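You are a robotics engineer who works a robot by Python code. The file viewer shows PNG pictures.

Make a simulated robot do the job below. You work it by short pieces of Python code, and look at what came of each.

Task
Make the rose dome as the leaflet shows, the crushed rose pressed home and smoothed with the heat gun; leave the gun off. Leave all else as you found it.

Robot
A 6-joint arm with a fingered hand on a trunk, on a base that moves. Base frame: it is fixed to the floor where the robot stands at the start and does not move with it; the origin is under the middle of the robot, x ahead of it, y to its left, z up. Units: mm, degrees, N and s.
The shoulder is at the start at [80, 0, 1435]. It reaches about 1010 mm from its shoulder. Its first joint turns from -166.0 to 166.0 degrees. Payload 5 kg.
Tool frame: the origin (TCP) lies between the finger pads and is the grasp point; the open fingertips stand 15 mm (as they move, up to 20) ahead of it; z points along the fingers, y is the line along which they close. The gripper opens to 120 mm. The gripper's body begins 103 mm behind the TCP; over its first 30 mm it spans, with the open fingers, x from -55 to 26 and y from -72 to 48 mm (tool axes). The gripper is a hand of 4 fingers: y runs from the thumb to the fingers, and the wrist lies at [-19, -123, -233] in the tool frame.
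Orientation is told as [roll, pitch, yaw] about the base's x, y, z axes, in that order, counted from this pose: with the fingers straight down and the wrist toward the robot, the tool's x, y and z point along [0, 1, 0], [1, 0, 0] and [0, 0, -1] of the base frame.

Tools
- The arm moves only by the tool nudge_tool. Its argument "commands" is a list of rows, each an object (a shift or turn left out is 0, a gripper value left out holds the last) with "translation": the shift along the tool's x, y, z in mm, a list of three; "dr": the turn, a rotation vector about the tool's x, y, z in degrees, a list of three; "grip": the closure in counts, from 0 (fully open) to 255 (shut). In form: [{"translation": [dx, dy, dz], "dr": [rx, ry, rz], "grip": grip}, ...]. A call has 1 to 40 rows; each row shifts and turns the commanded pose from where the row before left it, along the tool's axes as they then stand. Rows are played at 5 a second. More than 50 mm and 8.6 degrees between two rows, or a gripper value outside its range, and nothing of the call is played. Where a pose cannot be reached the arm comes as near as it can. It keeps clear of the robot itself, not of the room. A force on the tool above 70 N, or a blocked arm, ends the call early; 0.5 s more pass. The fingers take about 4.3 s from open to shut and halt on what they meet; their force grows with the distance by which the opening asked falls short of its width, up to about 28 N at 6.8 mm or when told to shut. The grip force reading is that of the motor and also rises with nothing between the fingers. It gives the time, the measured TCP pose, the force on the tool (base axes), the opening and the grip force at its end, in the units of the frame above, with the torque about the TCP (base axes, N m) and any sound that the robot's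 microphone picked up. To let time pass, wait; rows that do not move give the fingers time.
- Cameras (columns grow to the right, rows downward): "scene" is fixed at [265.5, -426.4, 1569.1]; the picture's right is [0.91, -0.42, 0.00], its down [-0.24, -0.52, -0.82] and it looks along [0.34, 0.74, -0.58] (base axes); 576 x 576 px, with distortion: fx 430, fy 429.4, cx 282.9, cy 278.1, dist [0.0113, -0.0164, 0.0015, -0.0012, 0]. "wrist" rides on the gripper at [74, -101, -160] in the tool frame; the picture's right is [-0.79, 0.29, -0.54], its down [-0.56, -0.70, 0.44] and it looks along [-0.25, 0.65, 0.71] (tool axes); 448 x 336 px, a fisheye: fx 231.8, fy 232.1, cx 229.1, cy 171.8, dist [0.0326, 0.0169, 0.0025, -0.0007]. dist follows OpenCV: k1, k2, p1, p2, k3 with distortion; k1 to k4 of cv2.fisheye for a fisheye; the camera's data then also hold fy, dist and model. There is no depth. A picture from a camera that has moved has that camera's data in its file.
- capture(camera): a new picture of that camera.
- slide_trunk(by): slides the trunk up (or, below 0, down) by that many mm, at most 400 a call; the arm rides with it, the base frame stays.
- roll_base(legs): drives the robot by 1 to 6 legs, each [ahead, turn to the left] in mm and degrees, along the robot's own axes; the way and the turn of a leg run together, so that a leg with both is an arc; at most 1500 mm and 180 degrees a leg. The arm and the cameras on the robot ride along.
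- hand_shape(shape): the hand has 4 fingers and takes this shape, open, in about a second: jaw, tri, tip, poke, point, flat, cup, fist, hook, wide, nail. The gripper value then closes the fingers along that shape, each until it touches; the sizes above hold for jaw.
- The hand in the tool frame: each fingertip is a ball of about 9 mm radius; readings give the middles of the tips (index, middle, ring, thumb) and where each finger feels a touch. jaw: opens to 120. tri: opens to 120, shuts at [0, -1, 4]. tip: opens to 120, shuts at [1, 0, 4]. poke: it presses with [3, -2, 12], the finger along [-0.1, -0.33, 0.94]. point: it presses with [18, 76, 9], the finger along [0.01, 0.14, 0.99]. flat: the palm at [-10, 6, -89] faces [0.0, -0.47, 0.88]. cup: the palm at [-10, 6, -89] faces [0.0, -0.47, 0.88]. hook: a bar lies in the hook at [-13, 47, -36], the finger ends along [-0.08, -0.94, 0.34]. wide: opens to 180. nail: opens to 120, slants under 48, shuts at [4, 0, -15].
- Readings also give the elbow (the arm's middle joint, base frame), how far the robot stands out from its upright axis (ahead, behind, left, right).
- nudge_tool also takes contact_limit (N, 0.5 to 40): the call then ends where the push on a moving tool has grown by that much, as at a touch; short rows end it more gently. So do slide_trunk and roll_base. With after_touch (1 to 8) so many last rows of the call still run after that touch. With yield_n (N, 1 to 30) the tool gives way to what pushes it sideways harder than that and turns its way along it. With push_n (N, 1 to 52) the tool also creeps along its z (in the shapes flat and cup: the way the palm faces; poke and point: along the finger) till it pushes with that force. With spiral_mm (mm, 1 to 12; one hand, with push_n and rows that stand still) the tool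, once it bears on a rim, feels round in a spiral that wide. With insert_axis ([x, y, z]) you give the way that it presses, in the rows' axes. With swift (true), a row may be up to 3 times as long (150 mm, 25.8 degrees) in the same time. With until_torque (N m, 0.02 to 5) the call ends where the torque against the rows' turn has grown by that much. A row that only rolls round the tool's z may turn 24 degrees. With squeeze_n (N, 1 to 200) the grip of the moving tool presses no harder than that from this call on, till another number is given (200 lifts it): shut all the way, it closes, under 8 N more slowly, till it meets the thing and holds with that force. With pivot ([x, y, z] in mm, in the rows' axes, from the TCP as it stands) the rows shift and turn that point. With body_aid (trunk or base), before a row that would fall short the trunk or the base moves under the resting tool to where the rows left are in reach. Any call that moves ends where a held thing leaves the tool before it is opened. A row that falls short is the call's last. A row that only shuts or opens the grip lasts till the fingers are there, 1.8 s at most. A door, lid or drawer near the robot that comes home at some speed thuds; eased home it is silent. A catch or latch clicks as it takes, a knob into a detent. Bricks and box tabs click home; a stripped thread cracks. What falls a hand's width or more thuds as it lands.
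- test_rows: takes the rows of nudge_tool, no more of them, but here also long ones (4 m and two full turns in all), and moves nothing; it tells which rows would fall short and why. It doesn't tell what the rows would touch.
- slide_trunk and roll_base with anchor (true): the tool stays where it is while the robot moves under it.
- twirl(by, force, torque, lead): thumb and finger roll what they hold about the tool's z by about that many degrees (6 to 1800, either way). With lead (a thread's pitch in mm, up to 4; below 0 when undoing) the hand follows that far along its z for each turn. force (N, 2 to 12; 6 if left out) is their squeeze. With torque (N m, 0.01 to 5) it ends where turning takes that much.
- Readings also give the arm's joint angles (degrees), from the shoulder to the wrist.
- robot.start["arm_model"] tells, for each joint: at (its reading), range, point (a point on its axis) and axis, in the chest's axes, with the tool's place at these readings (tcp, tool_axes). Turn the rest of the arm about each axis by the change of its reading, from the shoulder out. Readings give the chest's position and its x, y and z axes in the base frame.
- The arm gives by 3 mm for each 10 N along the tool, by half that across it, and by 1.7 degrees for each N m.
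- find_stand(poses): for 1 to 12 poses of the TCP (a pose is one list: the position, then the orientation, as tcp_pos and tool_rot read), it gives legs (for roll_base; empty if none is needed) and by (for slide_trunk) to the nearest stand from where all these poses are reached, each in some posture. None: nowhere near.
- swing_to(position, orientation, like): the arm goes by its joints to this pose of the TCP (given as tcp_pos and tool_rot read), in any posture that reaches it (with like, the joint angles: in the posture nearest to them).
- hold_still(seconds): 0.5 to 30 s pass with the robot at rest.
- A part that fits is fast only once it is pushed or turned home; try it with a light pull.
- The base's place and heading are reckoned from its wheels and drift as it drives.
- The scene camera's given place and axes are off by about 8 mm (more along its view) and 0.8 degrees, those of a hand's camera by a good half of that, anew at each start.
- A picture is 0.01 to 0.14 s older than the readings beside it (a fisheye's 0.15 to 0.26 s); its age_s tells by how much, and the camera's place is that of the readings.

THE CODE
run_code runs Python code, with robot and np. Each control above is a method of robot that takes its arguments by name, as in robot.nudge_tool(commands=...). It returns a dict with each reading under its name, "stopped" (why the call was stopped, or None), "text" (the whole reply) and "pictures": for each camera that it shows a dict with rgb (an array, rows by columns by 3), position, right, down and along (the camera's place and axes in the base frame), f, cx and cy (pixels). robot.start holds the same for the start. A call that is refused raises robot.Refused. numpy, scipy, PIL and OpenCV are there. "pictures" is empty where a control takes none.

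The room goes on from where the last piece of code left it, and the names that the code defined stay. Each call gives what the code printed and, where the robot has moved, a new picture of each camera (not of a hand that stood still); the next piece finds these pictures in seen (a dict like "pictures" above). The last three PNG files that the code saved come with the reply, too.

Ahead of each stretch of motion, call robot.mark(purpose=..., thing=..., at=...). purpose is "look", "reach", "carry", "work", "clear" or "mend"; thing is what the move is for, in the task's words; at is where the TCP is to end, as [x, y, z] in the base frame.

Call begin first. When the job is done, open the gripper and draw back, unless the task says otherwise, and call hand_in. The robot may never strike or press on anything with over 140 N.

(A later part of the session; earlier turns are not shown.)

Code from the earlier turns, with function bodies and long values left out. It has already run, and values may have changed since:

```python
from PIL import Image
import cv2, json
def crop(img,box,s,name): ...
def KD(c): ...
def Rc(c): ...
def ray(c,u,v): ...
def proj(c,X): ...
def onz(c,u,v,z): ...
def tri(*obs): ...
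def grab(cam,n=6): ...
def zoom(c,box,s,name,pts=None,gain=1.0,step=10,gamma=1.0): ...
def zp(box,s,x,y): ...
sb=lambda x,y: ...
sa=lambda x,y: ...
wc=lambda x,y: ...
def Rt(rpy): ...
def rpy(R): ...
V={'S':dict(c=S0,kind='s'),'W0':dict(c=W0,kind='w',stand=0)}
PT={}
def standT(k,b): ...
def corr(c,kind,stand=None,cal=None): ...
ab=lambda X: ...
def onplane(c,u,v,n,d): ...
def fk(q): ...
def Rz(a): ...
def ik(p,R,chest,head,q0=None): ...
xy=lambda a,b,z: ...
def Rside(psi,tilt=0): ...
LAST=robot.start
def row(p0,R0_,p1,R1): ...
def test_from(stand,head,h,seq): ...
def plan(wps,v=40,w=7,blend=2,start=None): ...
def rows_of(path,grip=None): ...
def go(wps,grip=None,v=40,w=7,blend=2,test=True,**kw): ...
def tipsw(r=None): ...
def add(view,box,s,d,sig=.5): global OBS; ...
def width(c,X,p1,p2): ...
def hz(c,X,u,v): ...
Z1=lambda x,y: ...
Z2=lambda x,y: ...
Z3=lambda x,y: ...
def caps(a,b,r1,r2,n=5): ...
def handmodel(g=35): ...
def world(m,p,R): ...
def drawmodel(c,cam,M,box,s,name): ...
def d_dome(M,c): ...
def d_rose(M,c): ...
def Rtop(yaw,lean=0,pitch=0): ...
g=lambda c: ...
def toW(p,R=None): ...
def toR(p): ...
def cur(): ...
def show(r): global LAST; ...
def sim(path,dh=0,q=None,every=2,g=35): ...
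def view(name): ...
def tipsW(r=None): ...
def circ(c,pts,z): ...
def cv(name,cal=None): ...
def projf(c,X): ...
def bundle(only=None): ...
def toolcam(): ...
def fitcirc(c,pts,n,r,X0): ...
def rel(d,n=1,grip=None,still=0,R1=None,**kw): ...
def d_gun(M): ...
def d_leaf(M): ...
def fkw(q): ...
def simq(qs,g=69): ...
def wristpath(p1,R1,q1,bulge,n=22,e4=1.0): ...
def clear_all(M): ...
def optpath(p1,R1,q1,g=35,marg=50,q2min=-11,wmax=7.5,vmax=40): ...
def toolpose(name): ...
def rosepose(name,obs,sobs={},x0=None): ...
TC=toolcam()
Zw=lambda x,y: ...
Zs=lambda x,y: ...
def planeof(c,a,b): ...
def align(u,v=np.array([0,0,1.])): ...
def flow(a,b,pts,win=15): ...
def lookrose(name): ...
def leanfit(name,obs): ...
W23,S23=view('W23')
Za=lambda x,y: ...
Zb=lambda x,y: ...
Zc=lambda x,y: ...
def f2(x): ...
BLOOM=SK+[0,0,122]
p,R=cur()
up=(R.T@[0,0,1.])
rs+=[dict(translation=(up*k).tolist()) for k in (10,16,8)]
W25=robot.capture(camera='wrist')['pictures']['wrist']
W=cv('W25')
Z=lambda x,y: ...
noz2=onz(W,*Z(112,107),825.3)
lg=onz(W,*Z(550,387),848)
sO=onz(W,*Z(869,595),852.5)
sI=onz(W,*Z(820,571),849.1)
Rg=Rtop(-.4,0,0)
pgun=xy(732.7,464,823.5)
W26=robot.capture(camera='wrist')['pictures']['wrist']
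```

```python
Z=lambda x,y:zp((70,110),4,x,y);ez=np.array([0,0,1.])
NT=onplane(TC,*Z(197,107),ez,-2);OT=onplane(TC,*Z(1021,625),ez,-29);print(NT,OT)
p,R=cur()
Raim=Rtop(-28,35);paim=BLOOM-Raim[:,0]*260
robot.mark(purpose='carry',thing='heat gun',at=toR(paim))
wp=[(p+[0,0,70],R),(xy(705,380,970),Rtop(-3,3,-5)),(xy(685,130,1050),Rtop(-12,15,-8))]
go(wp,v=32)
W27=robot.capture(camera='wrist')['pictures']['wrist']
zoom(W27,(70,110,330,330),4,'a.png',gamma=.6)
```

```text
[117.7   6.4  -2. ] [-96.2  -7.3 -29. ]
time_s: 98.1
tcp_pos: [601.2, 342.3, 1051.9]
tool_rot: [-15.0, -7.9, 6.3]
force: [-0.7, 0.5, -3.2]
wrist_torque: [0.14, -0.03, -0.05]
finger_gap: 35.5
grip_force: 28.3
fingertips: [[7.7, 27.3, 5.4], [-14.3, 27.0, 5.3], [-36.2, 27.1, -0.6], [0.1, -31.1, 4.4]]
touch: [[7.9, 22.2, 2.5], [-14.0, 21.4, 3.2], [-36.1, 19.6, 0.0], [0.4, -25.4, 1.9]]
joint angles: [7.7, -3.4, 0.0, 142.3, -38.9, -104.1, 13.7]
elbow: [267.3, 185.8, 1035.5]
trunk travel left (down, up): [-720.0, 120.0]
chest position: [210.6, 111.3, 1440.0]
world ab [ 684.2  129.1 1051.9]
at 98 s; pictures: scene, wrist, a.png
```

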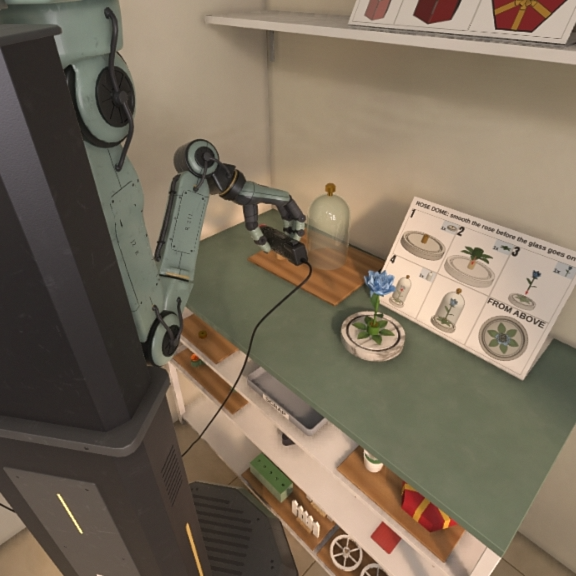

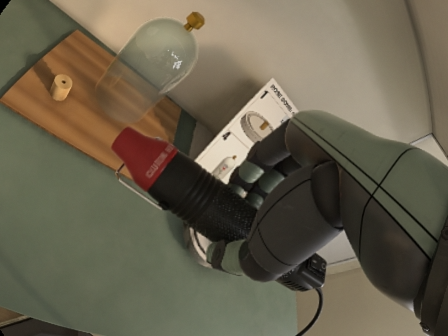

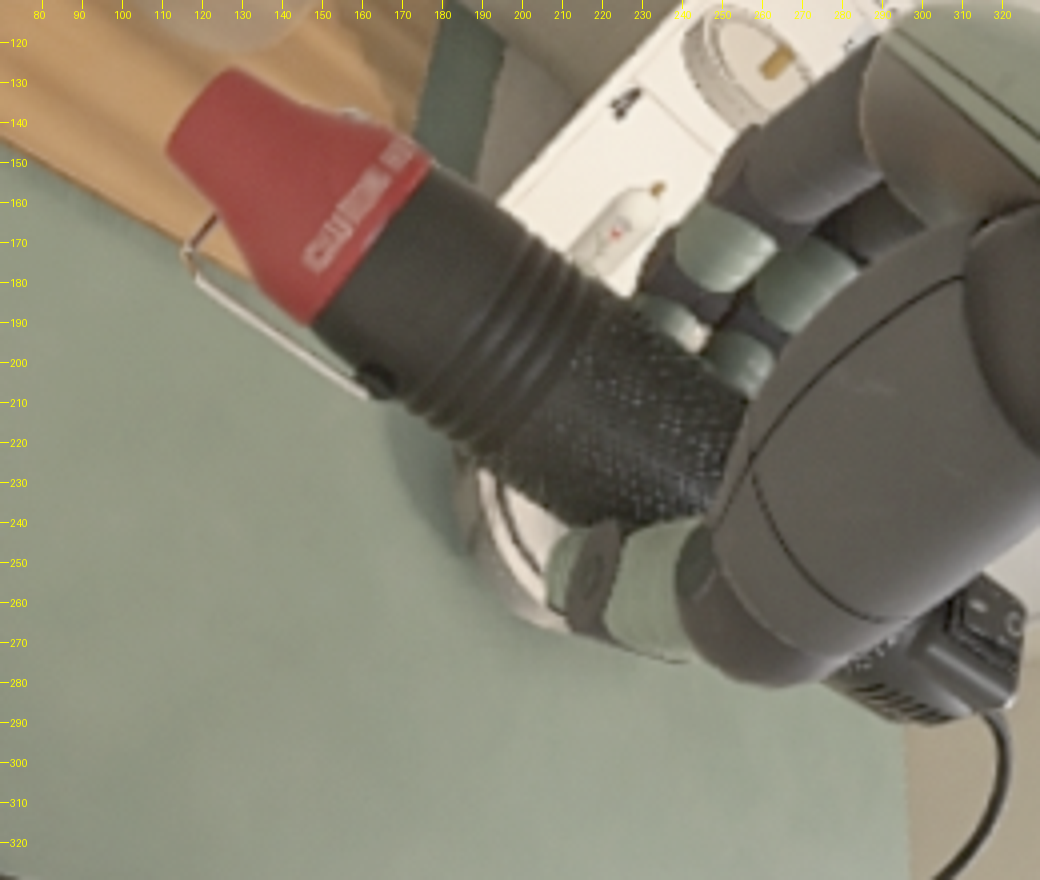

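```python
GD=np.array([.998,.064,0]);GD/=np.linalg.norm(GD)
def aim(d,yaw,lean,off=(0,0,0),pitch=0):
    R=Rtop(yaw,lean,pitch);return BLOOM+xy(*off)-R@(NT+GD*d),R
def bloomshots(ims,name='a.png',box=(352,258,408,312),s=7):
    out=[np.array(Image.fromarray(c['rgb']).crop(box).resize(((box[2]-box[0])*s,(box[3]-box[1])*s),Image.BICUBIC)) for c in ims]
    while len(out)%3 and len(out)>3: out.append(out[0]*0)
    Image.fromarray(np.vstack([np.hstack(out[i:i+3]) for i in range(0,len(out),3)])).save(name)
cap=lambda k:robot.capture(camera=k)['pictures'][k]
wp=[(xy(690,-130,1105),Rtop(-15,28,-6)),aim(140,-22,35)]
robot.mark(purpose='work',thing='rose',at=toR(wp[-1][0]))
if go(wp,v=32):
    H=[S23,cap('scene')];w=cap('wrist');bloomshots(H);zoom(w,(0,0,200,200),4,'b.png',gamma=.8)
```

```text
time_s: 101.9
tcp_pos: [755.5, -23.7, 1114.5]
tool_rot: [-34.9, 0.2, -3.8]
force: [-0.6, 0.3, -3.0]
wrist_torque: [0.11, -0.07, -0.02]
finger_gap: 35.5
grip_force: 27.4
fingertips: [[7.7, 27.3, 5.4], [-14.3, 27.0, 5.3], [-36.2, 27.1, -0.6], [0.1, -31.1, 4.4]]
touch: [[8.1, 21.5, 2.6], [-13.2, 20.5, 3.0], [-35.9, 20.1, 0.7], [-0.5, -25.3, 2.1]]
joint angles: [64.5, 17.8, 0.0, 126.5, -22.7, -98.9, -31.9]
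elbow: [417.3, 145.2, 1066.8]
trunk travel left (down, up): [-720.0, 120.0]
chest position: [210.8, 111.1, 1440.0]
world ab [ 716.1 -266.8 1114.5]
at 102 s; pictures: scene, wrist, a.png, b.png
```

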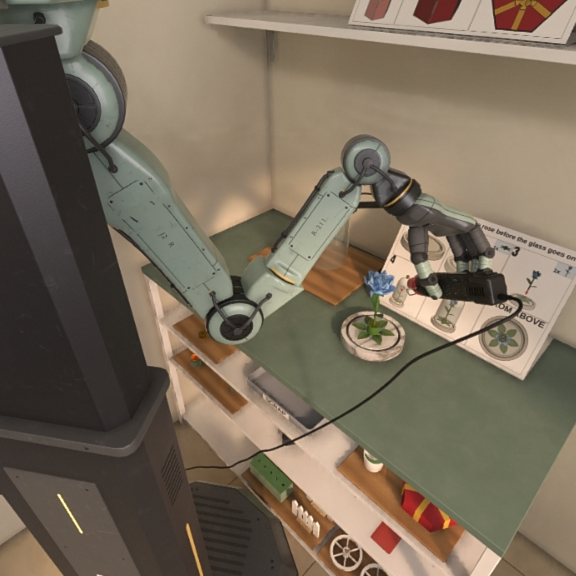

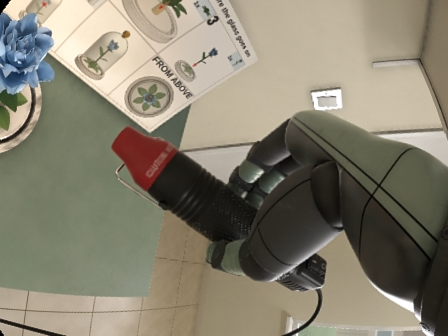

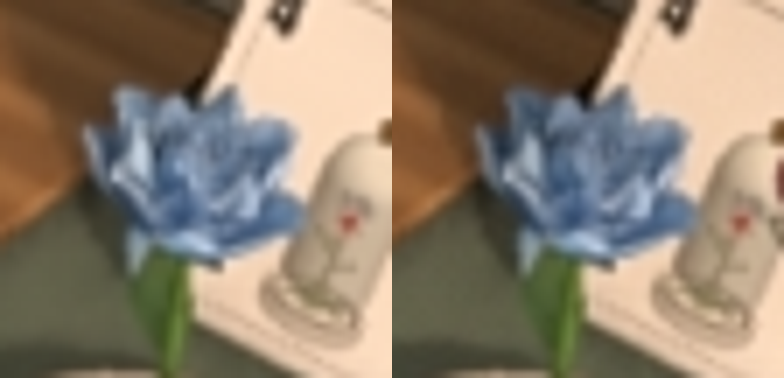

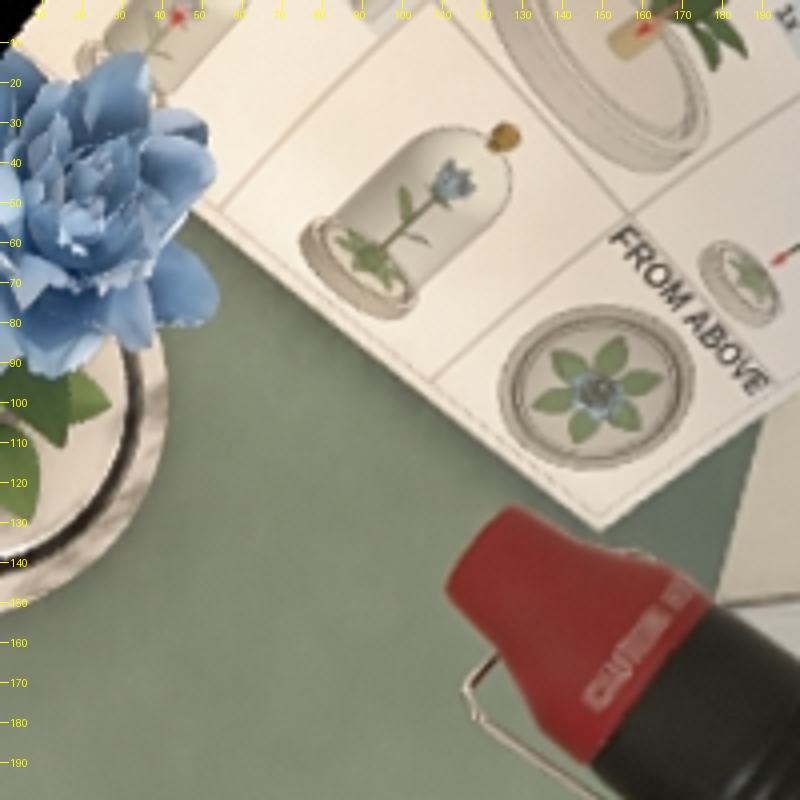

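```python
HW=[w];HS=[H[1]];HT=[LAST['time_s']]
def heat(sec,n=1):
    global LAST
    for i in range(n):
        LAST=robot.hold_still(seconds=sec);HS.append(cap('scene'));HW.append(cap('wrist'));HT.append(LAST['time_s']);print(LAST['time_s'],LAST.get('heard'),LAST.get('mean force'))
def strip(k=5):
    bloomshots(HS[:1]+HS[1:][-k:]);bloomshots(HW[:1]+HW[1:][-k:],'b.png',(0,0,100,130),4);print(HT[:1]+HT[1:][-k:])
heat(2,2);strip()
```

```text
104.3 None [-0.47, 0.26, -3.0]
106.3 None [-0.18, 0.31, -2.96]
[101.9, 104.3, 106.3]
at 106 s; pictures: scene, wrist, a.png, b.png
```

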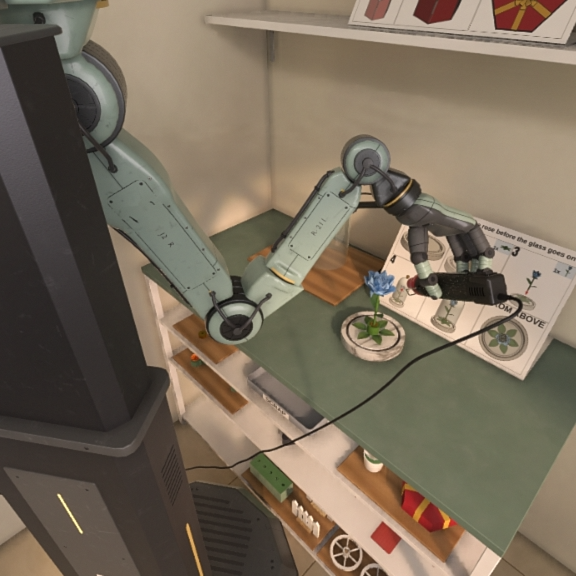

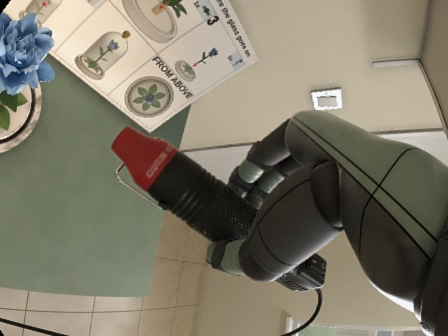

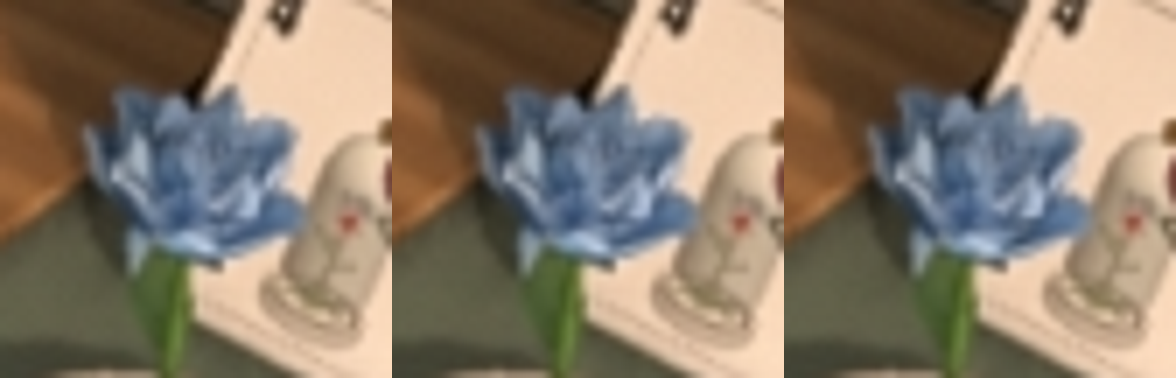

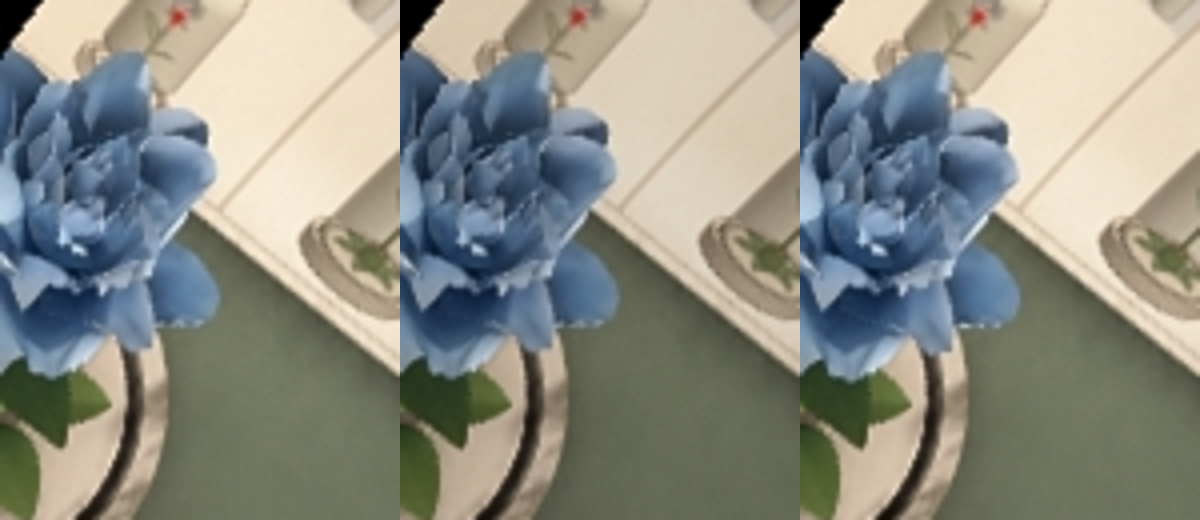

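```python
def blue(c,box):
    a=c['rgb'][box[1]:box[3],box[0]:box[2]].astype(float);m=(a[...,2]>a[...,0]*1.12)&(a[...,2]>a[...,1]);return m,a[m].mean(0)
def stat():
    m0,_=blue(HW[-2],(0,0,130,160));m,c=blue(HW[-1],(0,0,130,160));s0,_=blue(HS[0],(355,260,399,305));s,cs=blue(HS[-1],(355,260,399,305))
    print('  wrist area',m.sum(),'chg',(m^m0).sum(),c,'scene area',s.sum(),'chg',(s^s0).sum(),cs);return (m^m0).sum()
stat()
for i in range(4):
    heat(2)
    if stat()>120:break
strip()
```

```text
wrist area 3424 chg 50 [ 89.6 112.5 138.1] scene area 510 chg 9 [100.3 116.1 136.6]
108.3 None [-0.12, 0.33, -3.24]
  wrist area 3487 chg 75 [ 85.  106.6 131. ] scene area 516 chg 21 [ 99.7 115.5 135.7]
110.3 None [-0.31, 0.38, -3.3]
  wrist area 3543 chg 74 [ 91.4 114.6 140.6] scene area 525 chg 32 [ 99.2 115.2 135.8]
112.3 None [-0.16, 0.49, -2.97]
  wrist area 3596 chg 65 [ 93.4 117.2 143.8] scene area 524 chg 45 [100.  116.1 137. ]
114.3 None [-0.39, 0.31, -3.33]
  wrist area 3640 chg 54 [ 92.4 116.  142.5] scene area 533 chg 58 [ 98.4 114.8 136. ]
[101.9, 106.3, 108.3, 110.3, 112.3, 114.3]
at 114 s; pictures: scene, wrist, a.png, b.png
```

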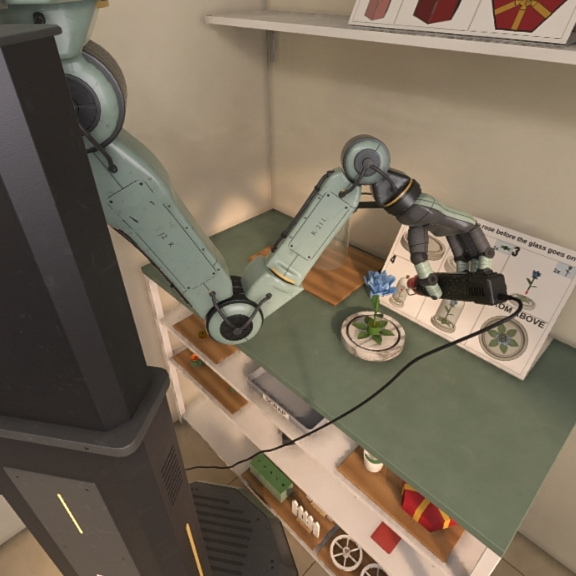

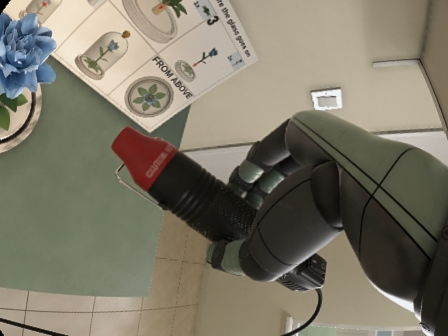

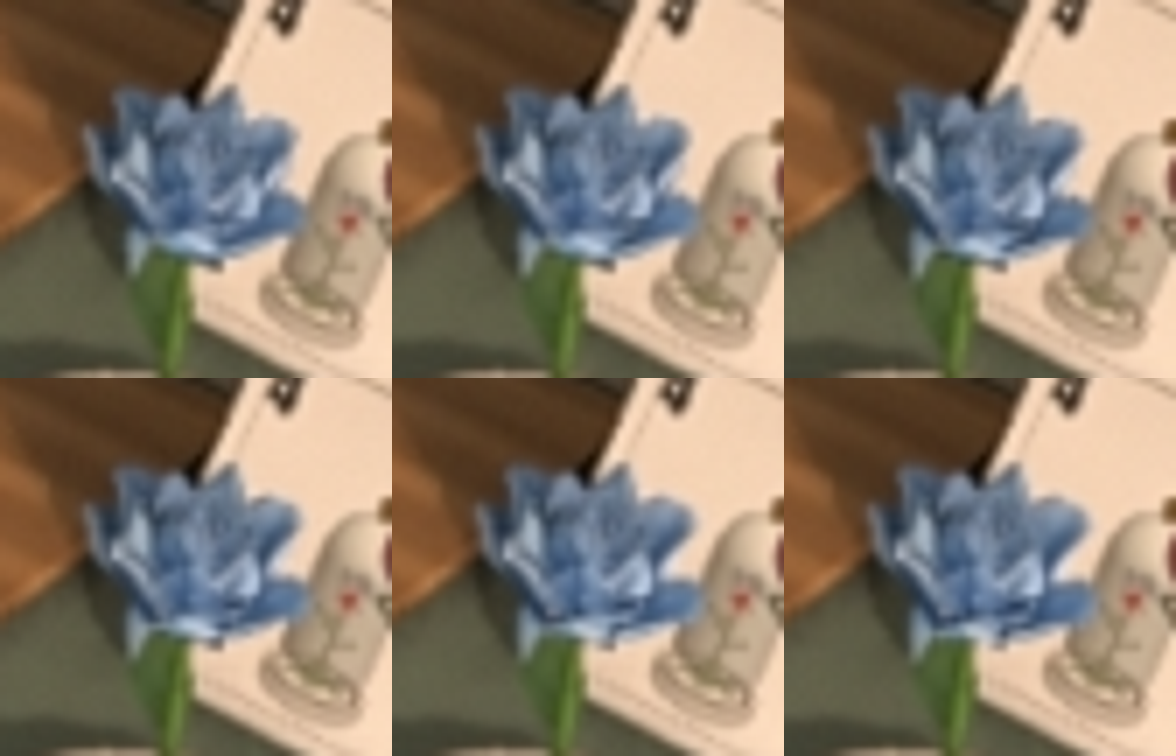

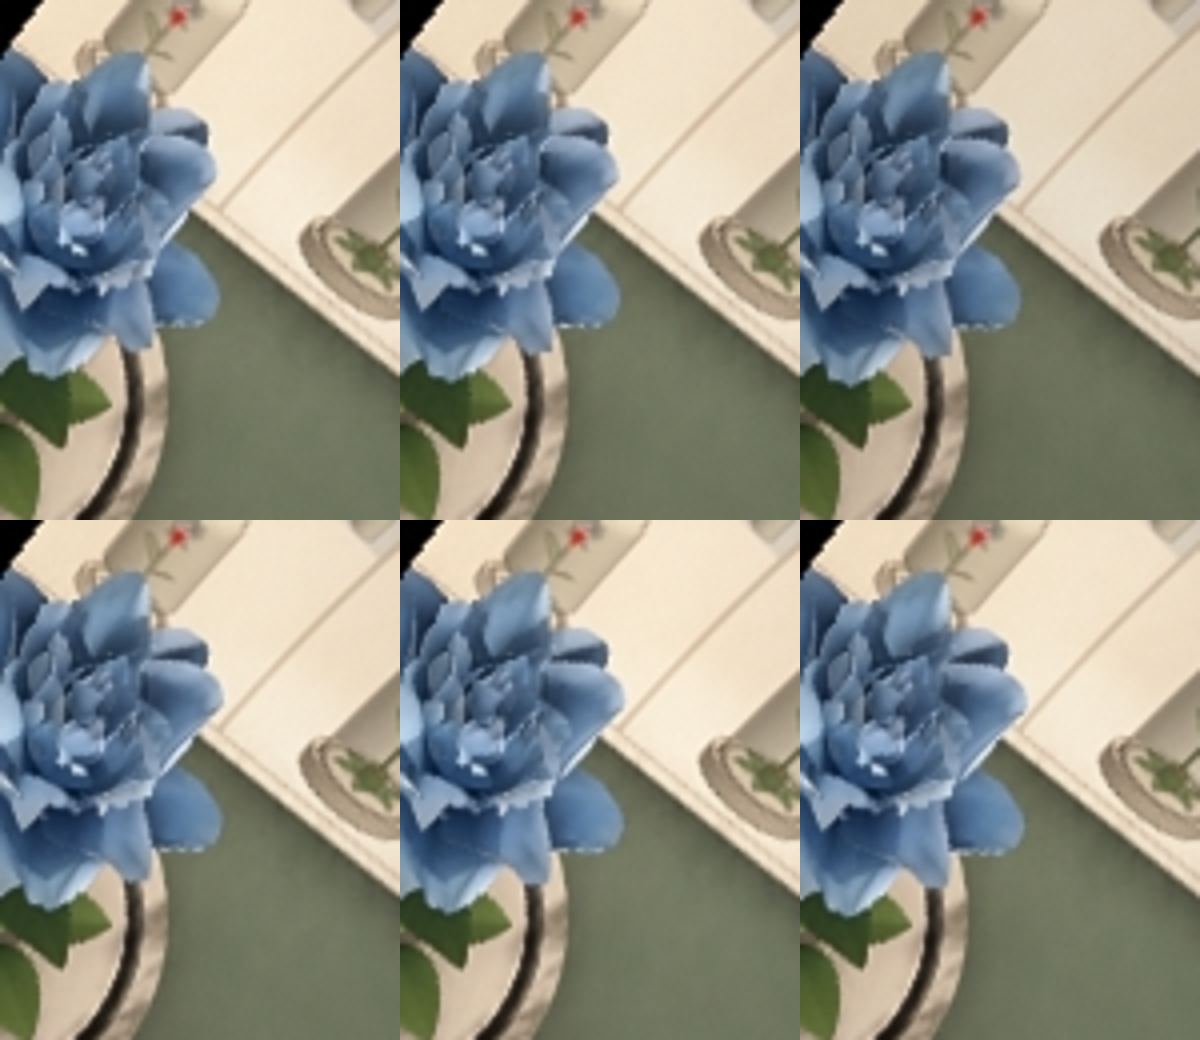

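```python
def dflow(a,b,box,s):
    A=[cv2.resize(c['rgb'][box[1]:box[3],box[0]:box[2]],None,fx=s,fy=s,interpolation=cv2.INTER_CUBIC) for c in(a,b)]
    G=[cv2.cvtColor(x,cv2.COLOR_RGB2GRAY) for x in A];G[0]=np.clip(G[0]*(G[1].mean()/G[0].mean()),0,255).astype(np.uint8)
    F=cv2.DISOpticalFlow_create(2).calc(G[0],G[1],None);im=A[1].copy()
    for y in range(8,im.shape[0],16):
        for x in range(8,im.shape[1],16):
            d=F[y,x]
            if np.hypot(*d)>.3*s: cv2.arrowedLine(im,(x,y),(int(x+d[0]),int(y+d[1])),(255,0,0),1,tipLength=.3)
    return np.hstack([A[0],im])
Image.fromarray(dflow(HW[0],HW[-1],(0,0,70,110),8)).save('a.png')
Image.fromarray(dflow(HS[0],HS[-1],(355,262,405,305),12)).save('b.png')
zoom(HW[0],(95,25,180,120),11,'c.png')
```

```text
at 114 s; pictures: a.png, b.png, c.png
```

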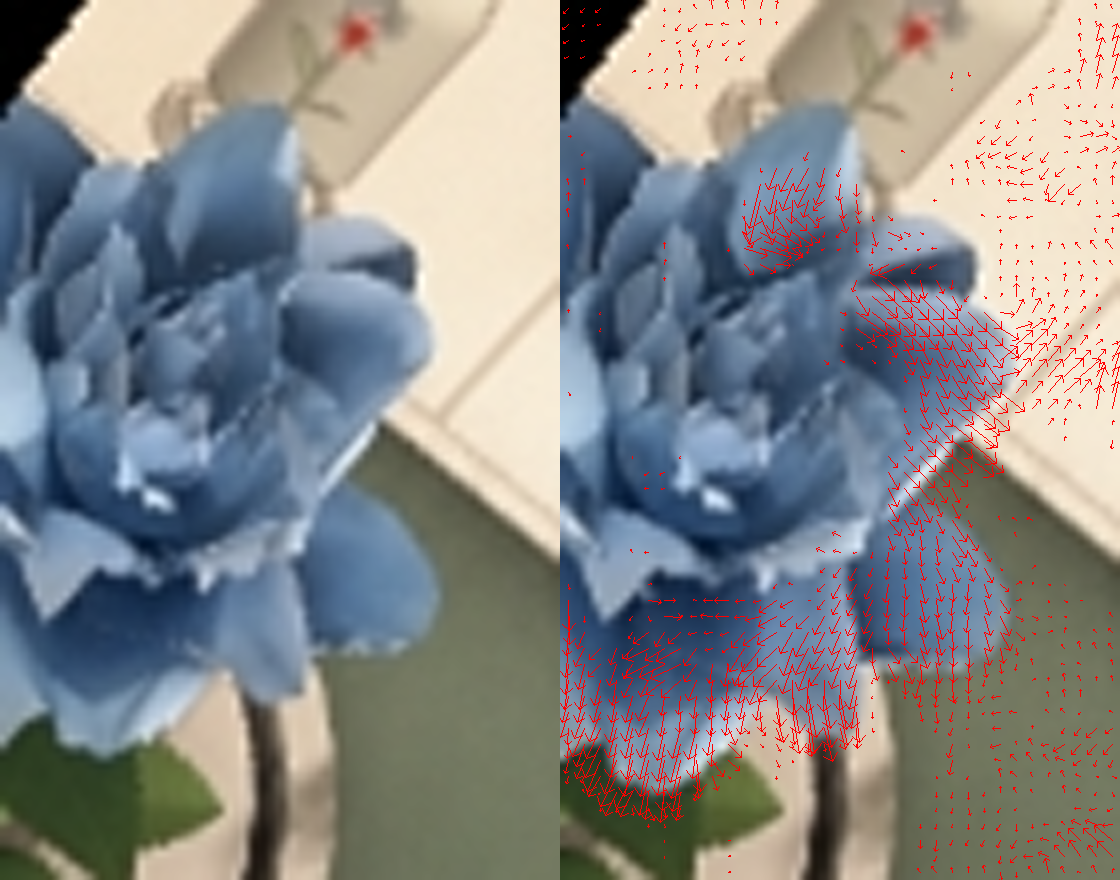

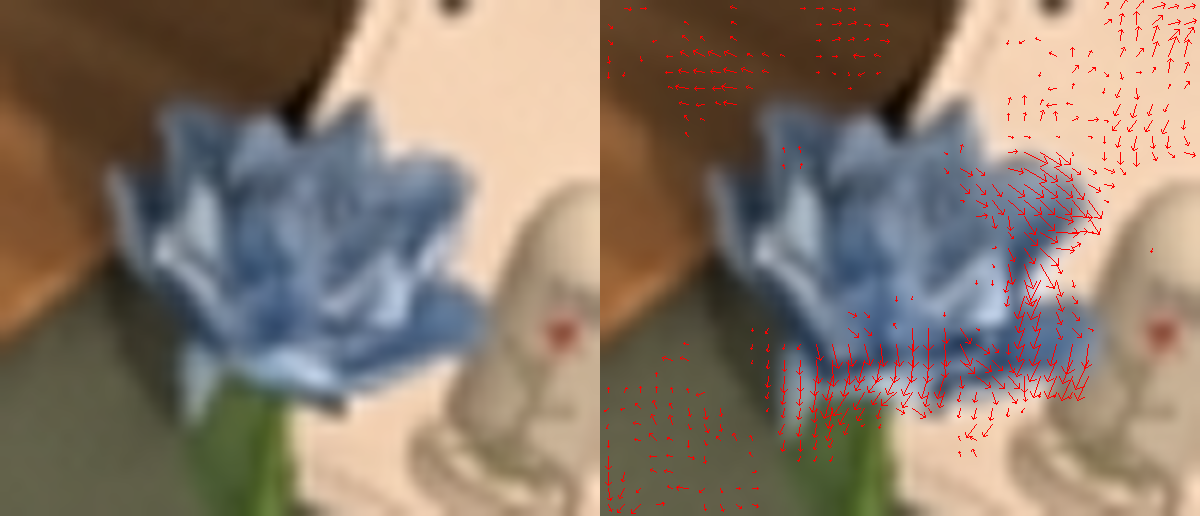

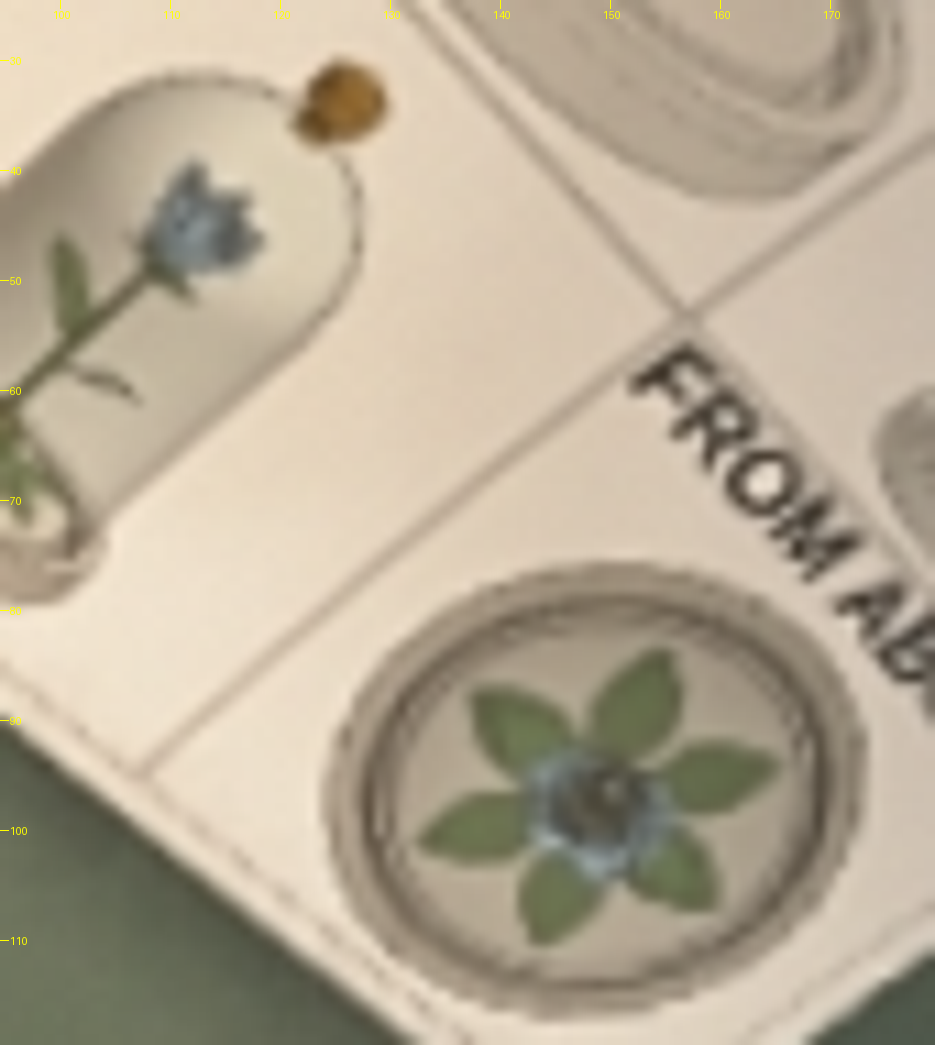

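```python
wp=[aim(135,-20,50),aim(130,-17,65),aim(125,-15,82)]
sim(plan(wp,v=25,w=5),every=3)
robot.mark(purpose='work',thing='rose',at=toR(wp[-1][0]))
if go(wp,v=25,w=5):
    HW0,HS0=HW,HS;HW=[cap('wrist')];HS=[cap('scene')];HT=[LAST['time_s']]
    for i in range(3): heat(2);stat()
    strip()
    Image.fromarray(dflow(HW[0],HW[-1],(0,0,75,120),8)).save('c.png')
```

```text
[ 716. -267. 1114.] [ 65.  18. 127. -23. -99. -32.] 0.0 el [ 446.    0. 1064.] wr [ 647. -112. 1317.] rose 191 dome 428 table hand 294 arm 217
[ 733. -236. 1151.] [ 54.  18. 128. -37. -98. -36.] 0.0 el [ 463.   24. 1066.] wr [ 672.  -48. 1327.] rose 191 dome 393 table hand 330 arm 213
[ 755. -192. 1185.] [ 43.  18. 126. -52. -93. -40.] 0.0 el [ 469.   57. 1065.] wr [ 697.   29. 1319.] rose 190 dome 351 table hand 364 arm 211
[ 774. -141. 1204.] [ 32.  17. 121. -67. -88. -41.] 0.0 el [ 461.   87. 1062.] wr [ 716.  102. 1289.] rose 189 dome 306 table hand 351 arm 210
[ 786. -107. 1212.] [ 26.  16. 117. -76. -85. -40.] 0.0 el [ 455.  102. 1060.] wr [ 726.  145. 1264.] rose 192 dome 280 table hand 333 arm 210
time_s: 117.1
tcp_pos: [769.3, 151.1, 1213.9]
tool_rot: [-82.2, 0.0, 3.2]
force: [0.4, -0.2, -3.9]
wrist_torque: [0.02, -0.09, -0.01]
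finger_gap: 36.1
grip_force: 28.0
fingertips: [[7.7, 27.3, 5.4], [-14.7, 26.6, 5.0], [-36.2, 27.1, -0.6], [0.1, -31.1, 4.4]]
touch: [[7.9, 22.0, 2.9], [-14.5, 20.3, 3.0], [-34.9, 19.5, 0.4], [-0.5, -26.0, 1.7]]
joint angles: [26.1, 16.1, 0.0, 117.1, -76.6, -85.0, -39.9]
elbow: [391.1, 244.1, 1062.0]
trunk travel left (down, up): [-720.0, 120.0]
chest position: [210.8, 111.5, 1440.0]
world ab [ 784.  -105.1 1213.9]
119.2 None [-0.33, 0.12, -3.01]
  wrist area 3740 chg 116 [ 83.6 105.1 128.9] scene area 544 chg 8 [105.6 122.3 144. ]
121.2 None [-0.2, 0.23, -3.16]
  wrist area 3751 chg 19 [ 84.7 106.2 130.3] scene area 550 chg 14 [105.9 122.6 144.4]
123.2 None [-0.41, 0.24, -3.1]
  wrist area 3750 chg 25 [ 82.8 103.9 127.4] scene area 551 chg 15 [105.7 122.5 144.2]
[117.1, 119.2, 121.2, 123.2]
at 123 s; pictures: scene, wrist, a.png, b.png, c.png
```

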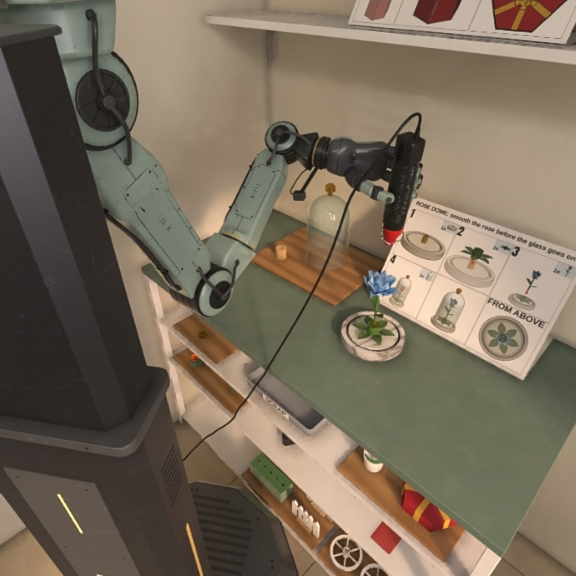

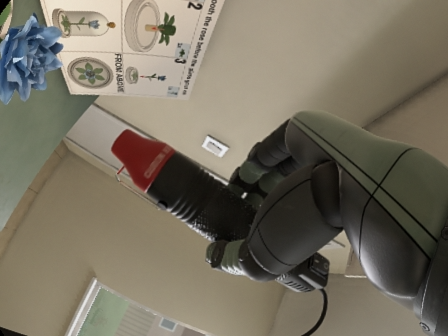

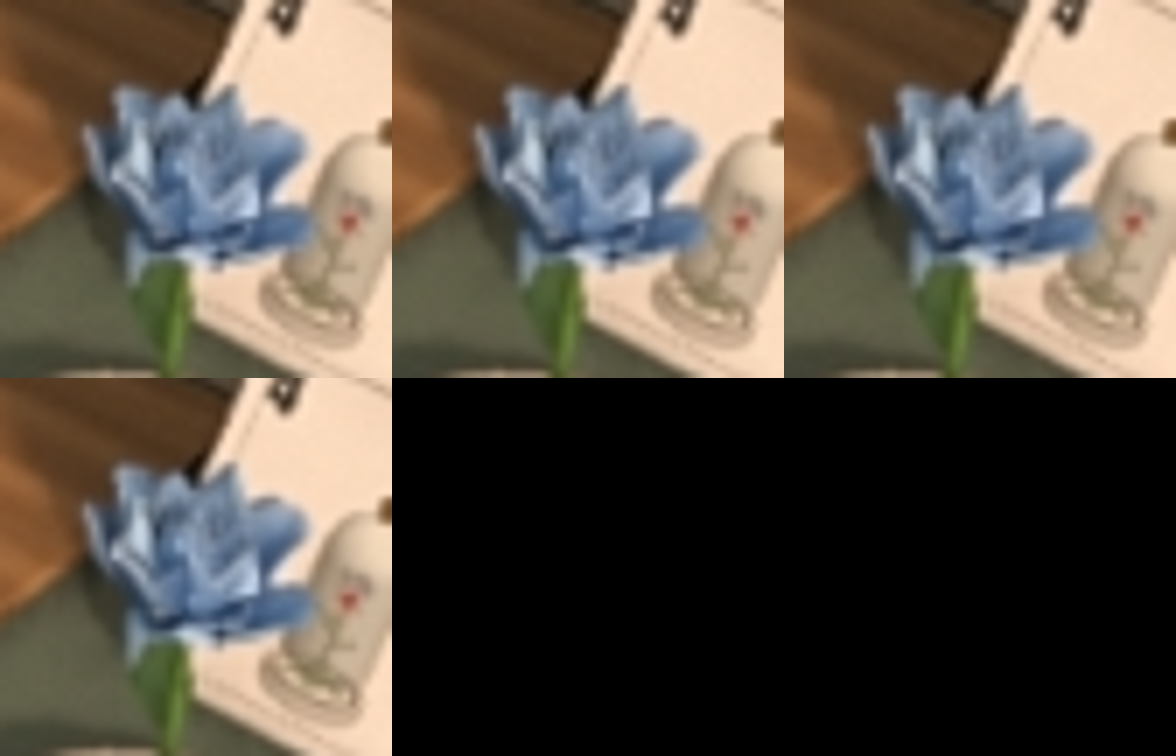

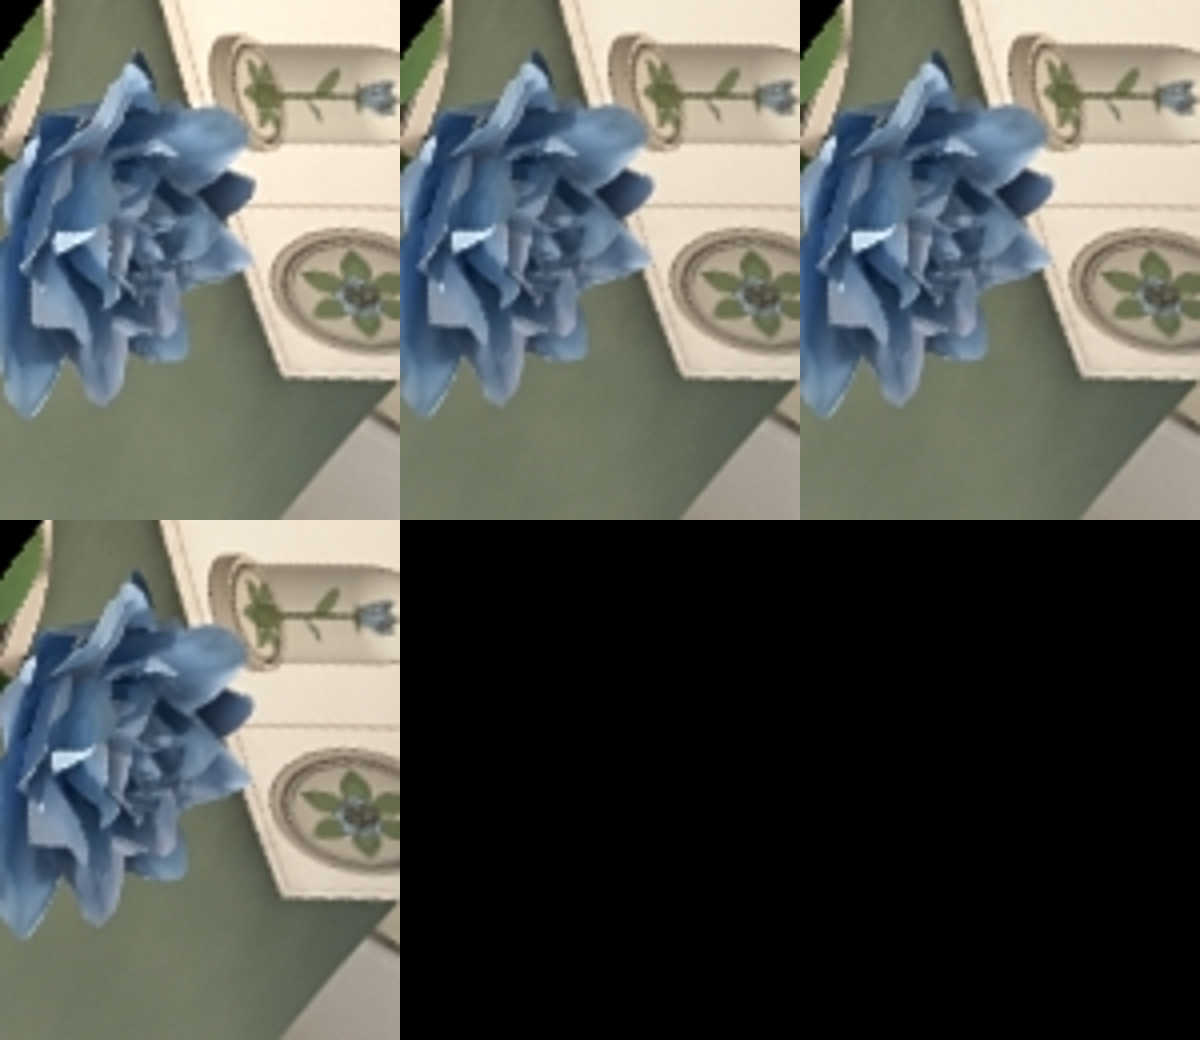

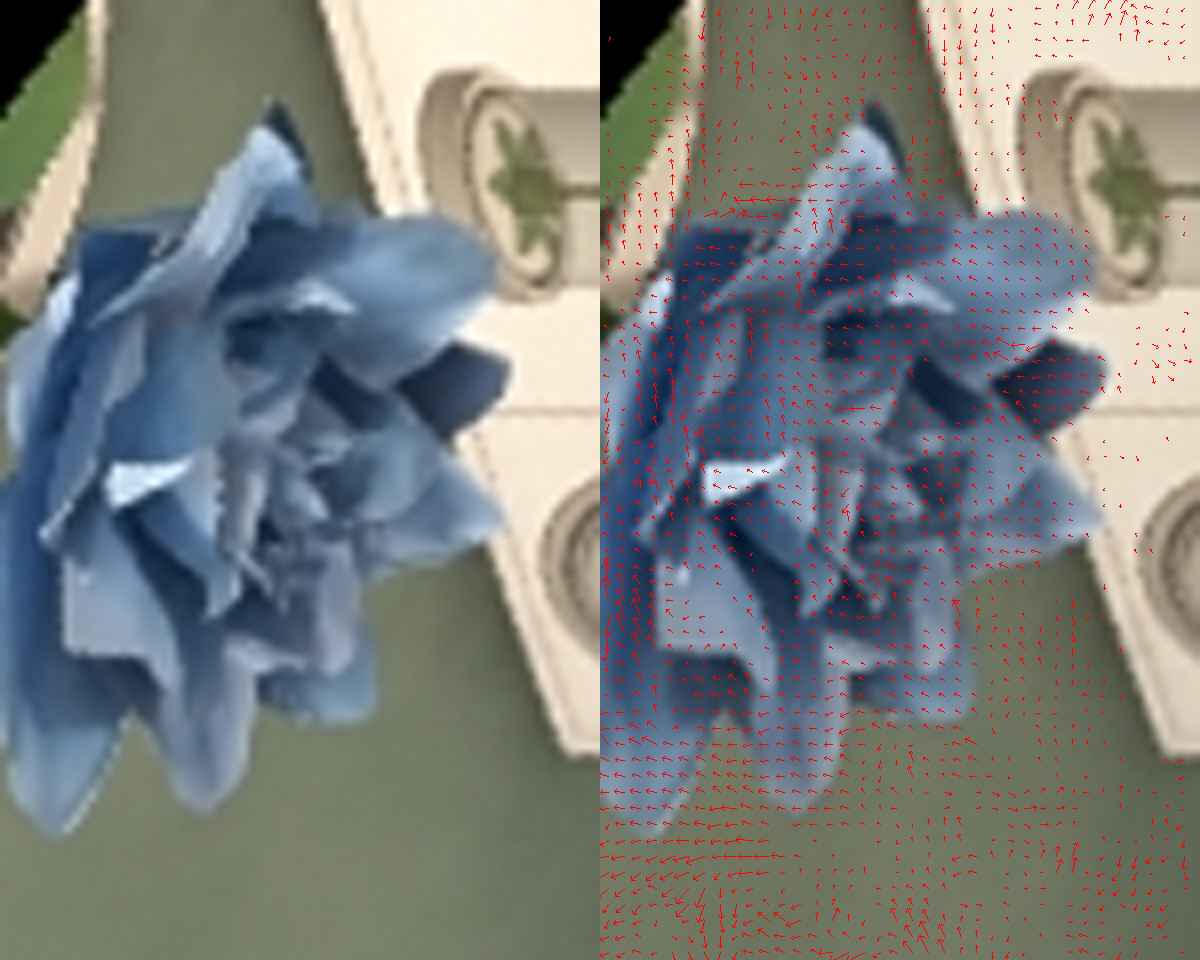

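```python
def diffimg(a,b,box,s,k=6):
    A=[c['rgb'][box[1]:box[3],box[0]:box[2]].astype(np.float32) for c in(a,b)];A[0]*=A[1].mean()/A[0].mean()
    D=np.clip(128+k*cv2.GaussianBlur(A[1]-A[0],(0,0),.6),0,255)
    return np.hstack([cv2.resize(np.clip(x,0,255).astype(np.uint8),None,fx=s,fy=s,interpolation=cv2.INTER_CUBIC) for x in (A[0],A[1],D)])
Image.fromarray(diffimg(HW[1],HW[-1],(0,0,75,120),5)).save('c.png')
HW1,HS1=HW,HS
wp=[aim(105,-15,88,(0,20,0))]
robot.mark(purpose='work',thing='rose',at=toR(wp[-1][0]))
if go(wp,v=15,w=4):
    HW=[];HS=[];HT=[];heat(1)
    for i in range(3): heat(2);stat()
    Image.fromarray(diffimg(HW[0],HW[-1],(0,0,100,135),4)).save('a.png');Image.fromarray(diffimg(HS[0],HS[-1],(355,262,405,305),8)).save('b.png')
```

```text
time_s: 124.8
tcp_pos: [766.1, 196.1, 1194.0]
tool_rot: [-88.0, -0.2, 3.3]
force: [0.2, 0.1, -2.8]
wrist_torque: [0.0, -0.11, -0.04]
finger_gap: 35.6
grip_force: 27.9
fingertips: [[7.3, 26.7, 5.2], [-14.9, 25.2, 4.3], [-34.9, 26.9, 0.5], [-0.1, -31.7, 3.4]]
touch: [[7.5, 20.7, 2.5], [-13.9, 19.8, 3.0], [-34.9, 20.3, -1.4], [-0.1, -25.1, 2.2]]
joint angles: [20.2, 15.4, 0.0, 109.5, -84.9, -85.3, -33.9]
elbow: [377.4, 254.2, 1058.2]
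trunk travel left (down, up): [-720.0, 120.0]
chest position: [210.7, 111.1, 1440.0]
world ab [ 795.   -61.4 1194. ]
126.0 None [-0.06, 0.1, -2.92]
128.1 None [-0.26, 0.17, -2.86]
  wrist area 3231 chg 44 [ 84.4 105.4 127.5] scene area 557 chg 12 [104.9 121.3 143.3]
130.2 None [-0.12, 0.05, -3.07]
  wrist area 3282 chg 67 [ 74.7  93.8 113.9] scene area 564 chg 19 [104.9 121.7 144.2]
132.2 None [-0.04, 0.07, -3.11]
  wrist area 3337 chg 69 [ 82.7 103.6 125.9] scene area 567 chg 24 [104.8 121.7 144.2]
at 132 s; pictures: scene, wrist, c.png, a.png, b.png
```

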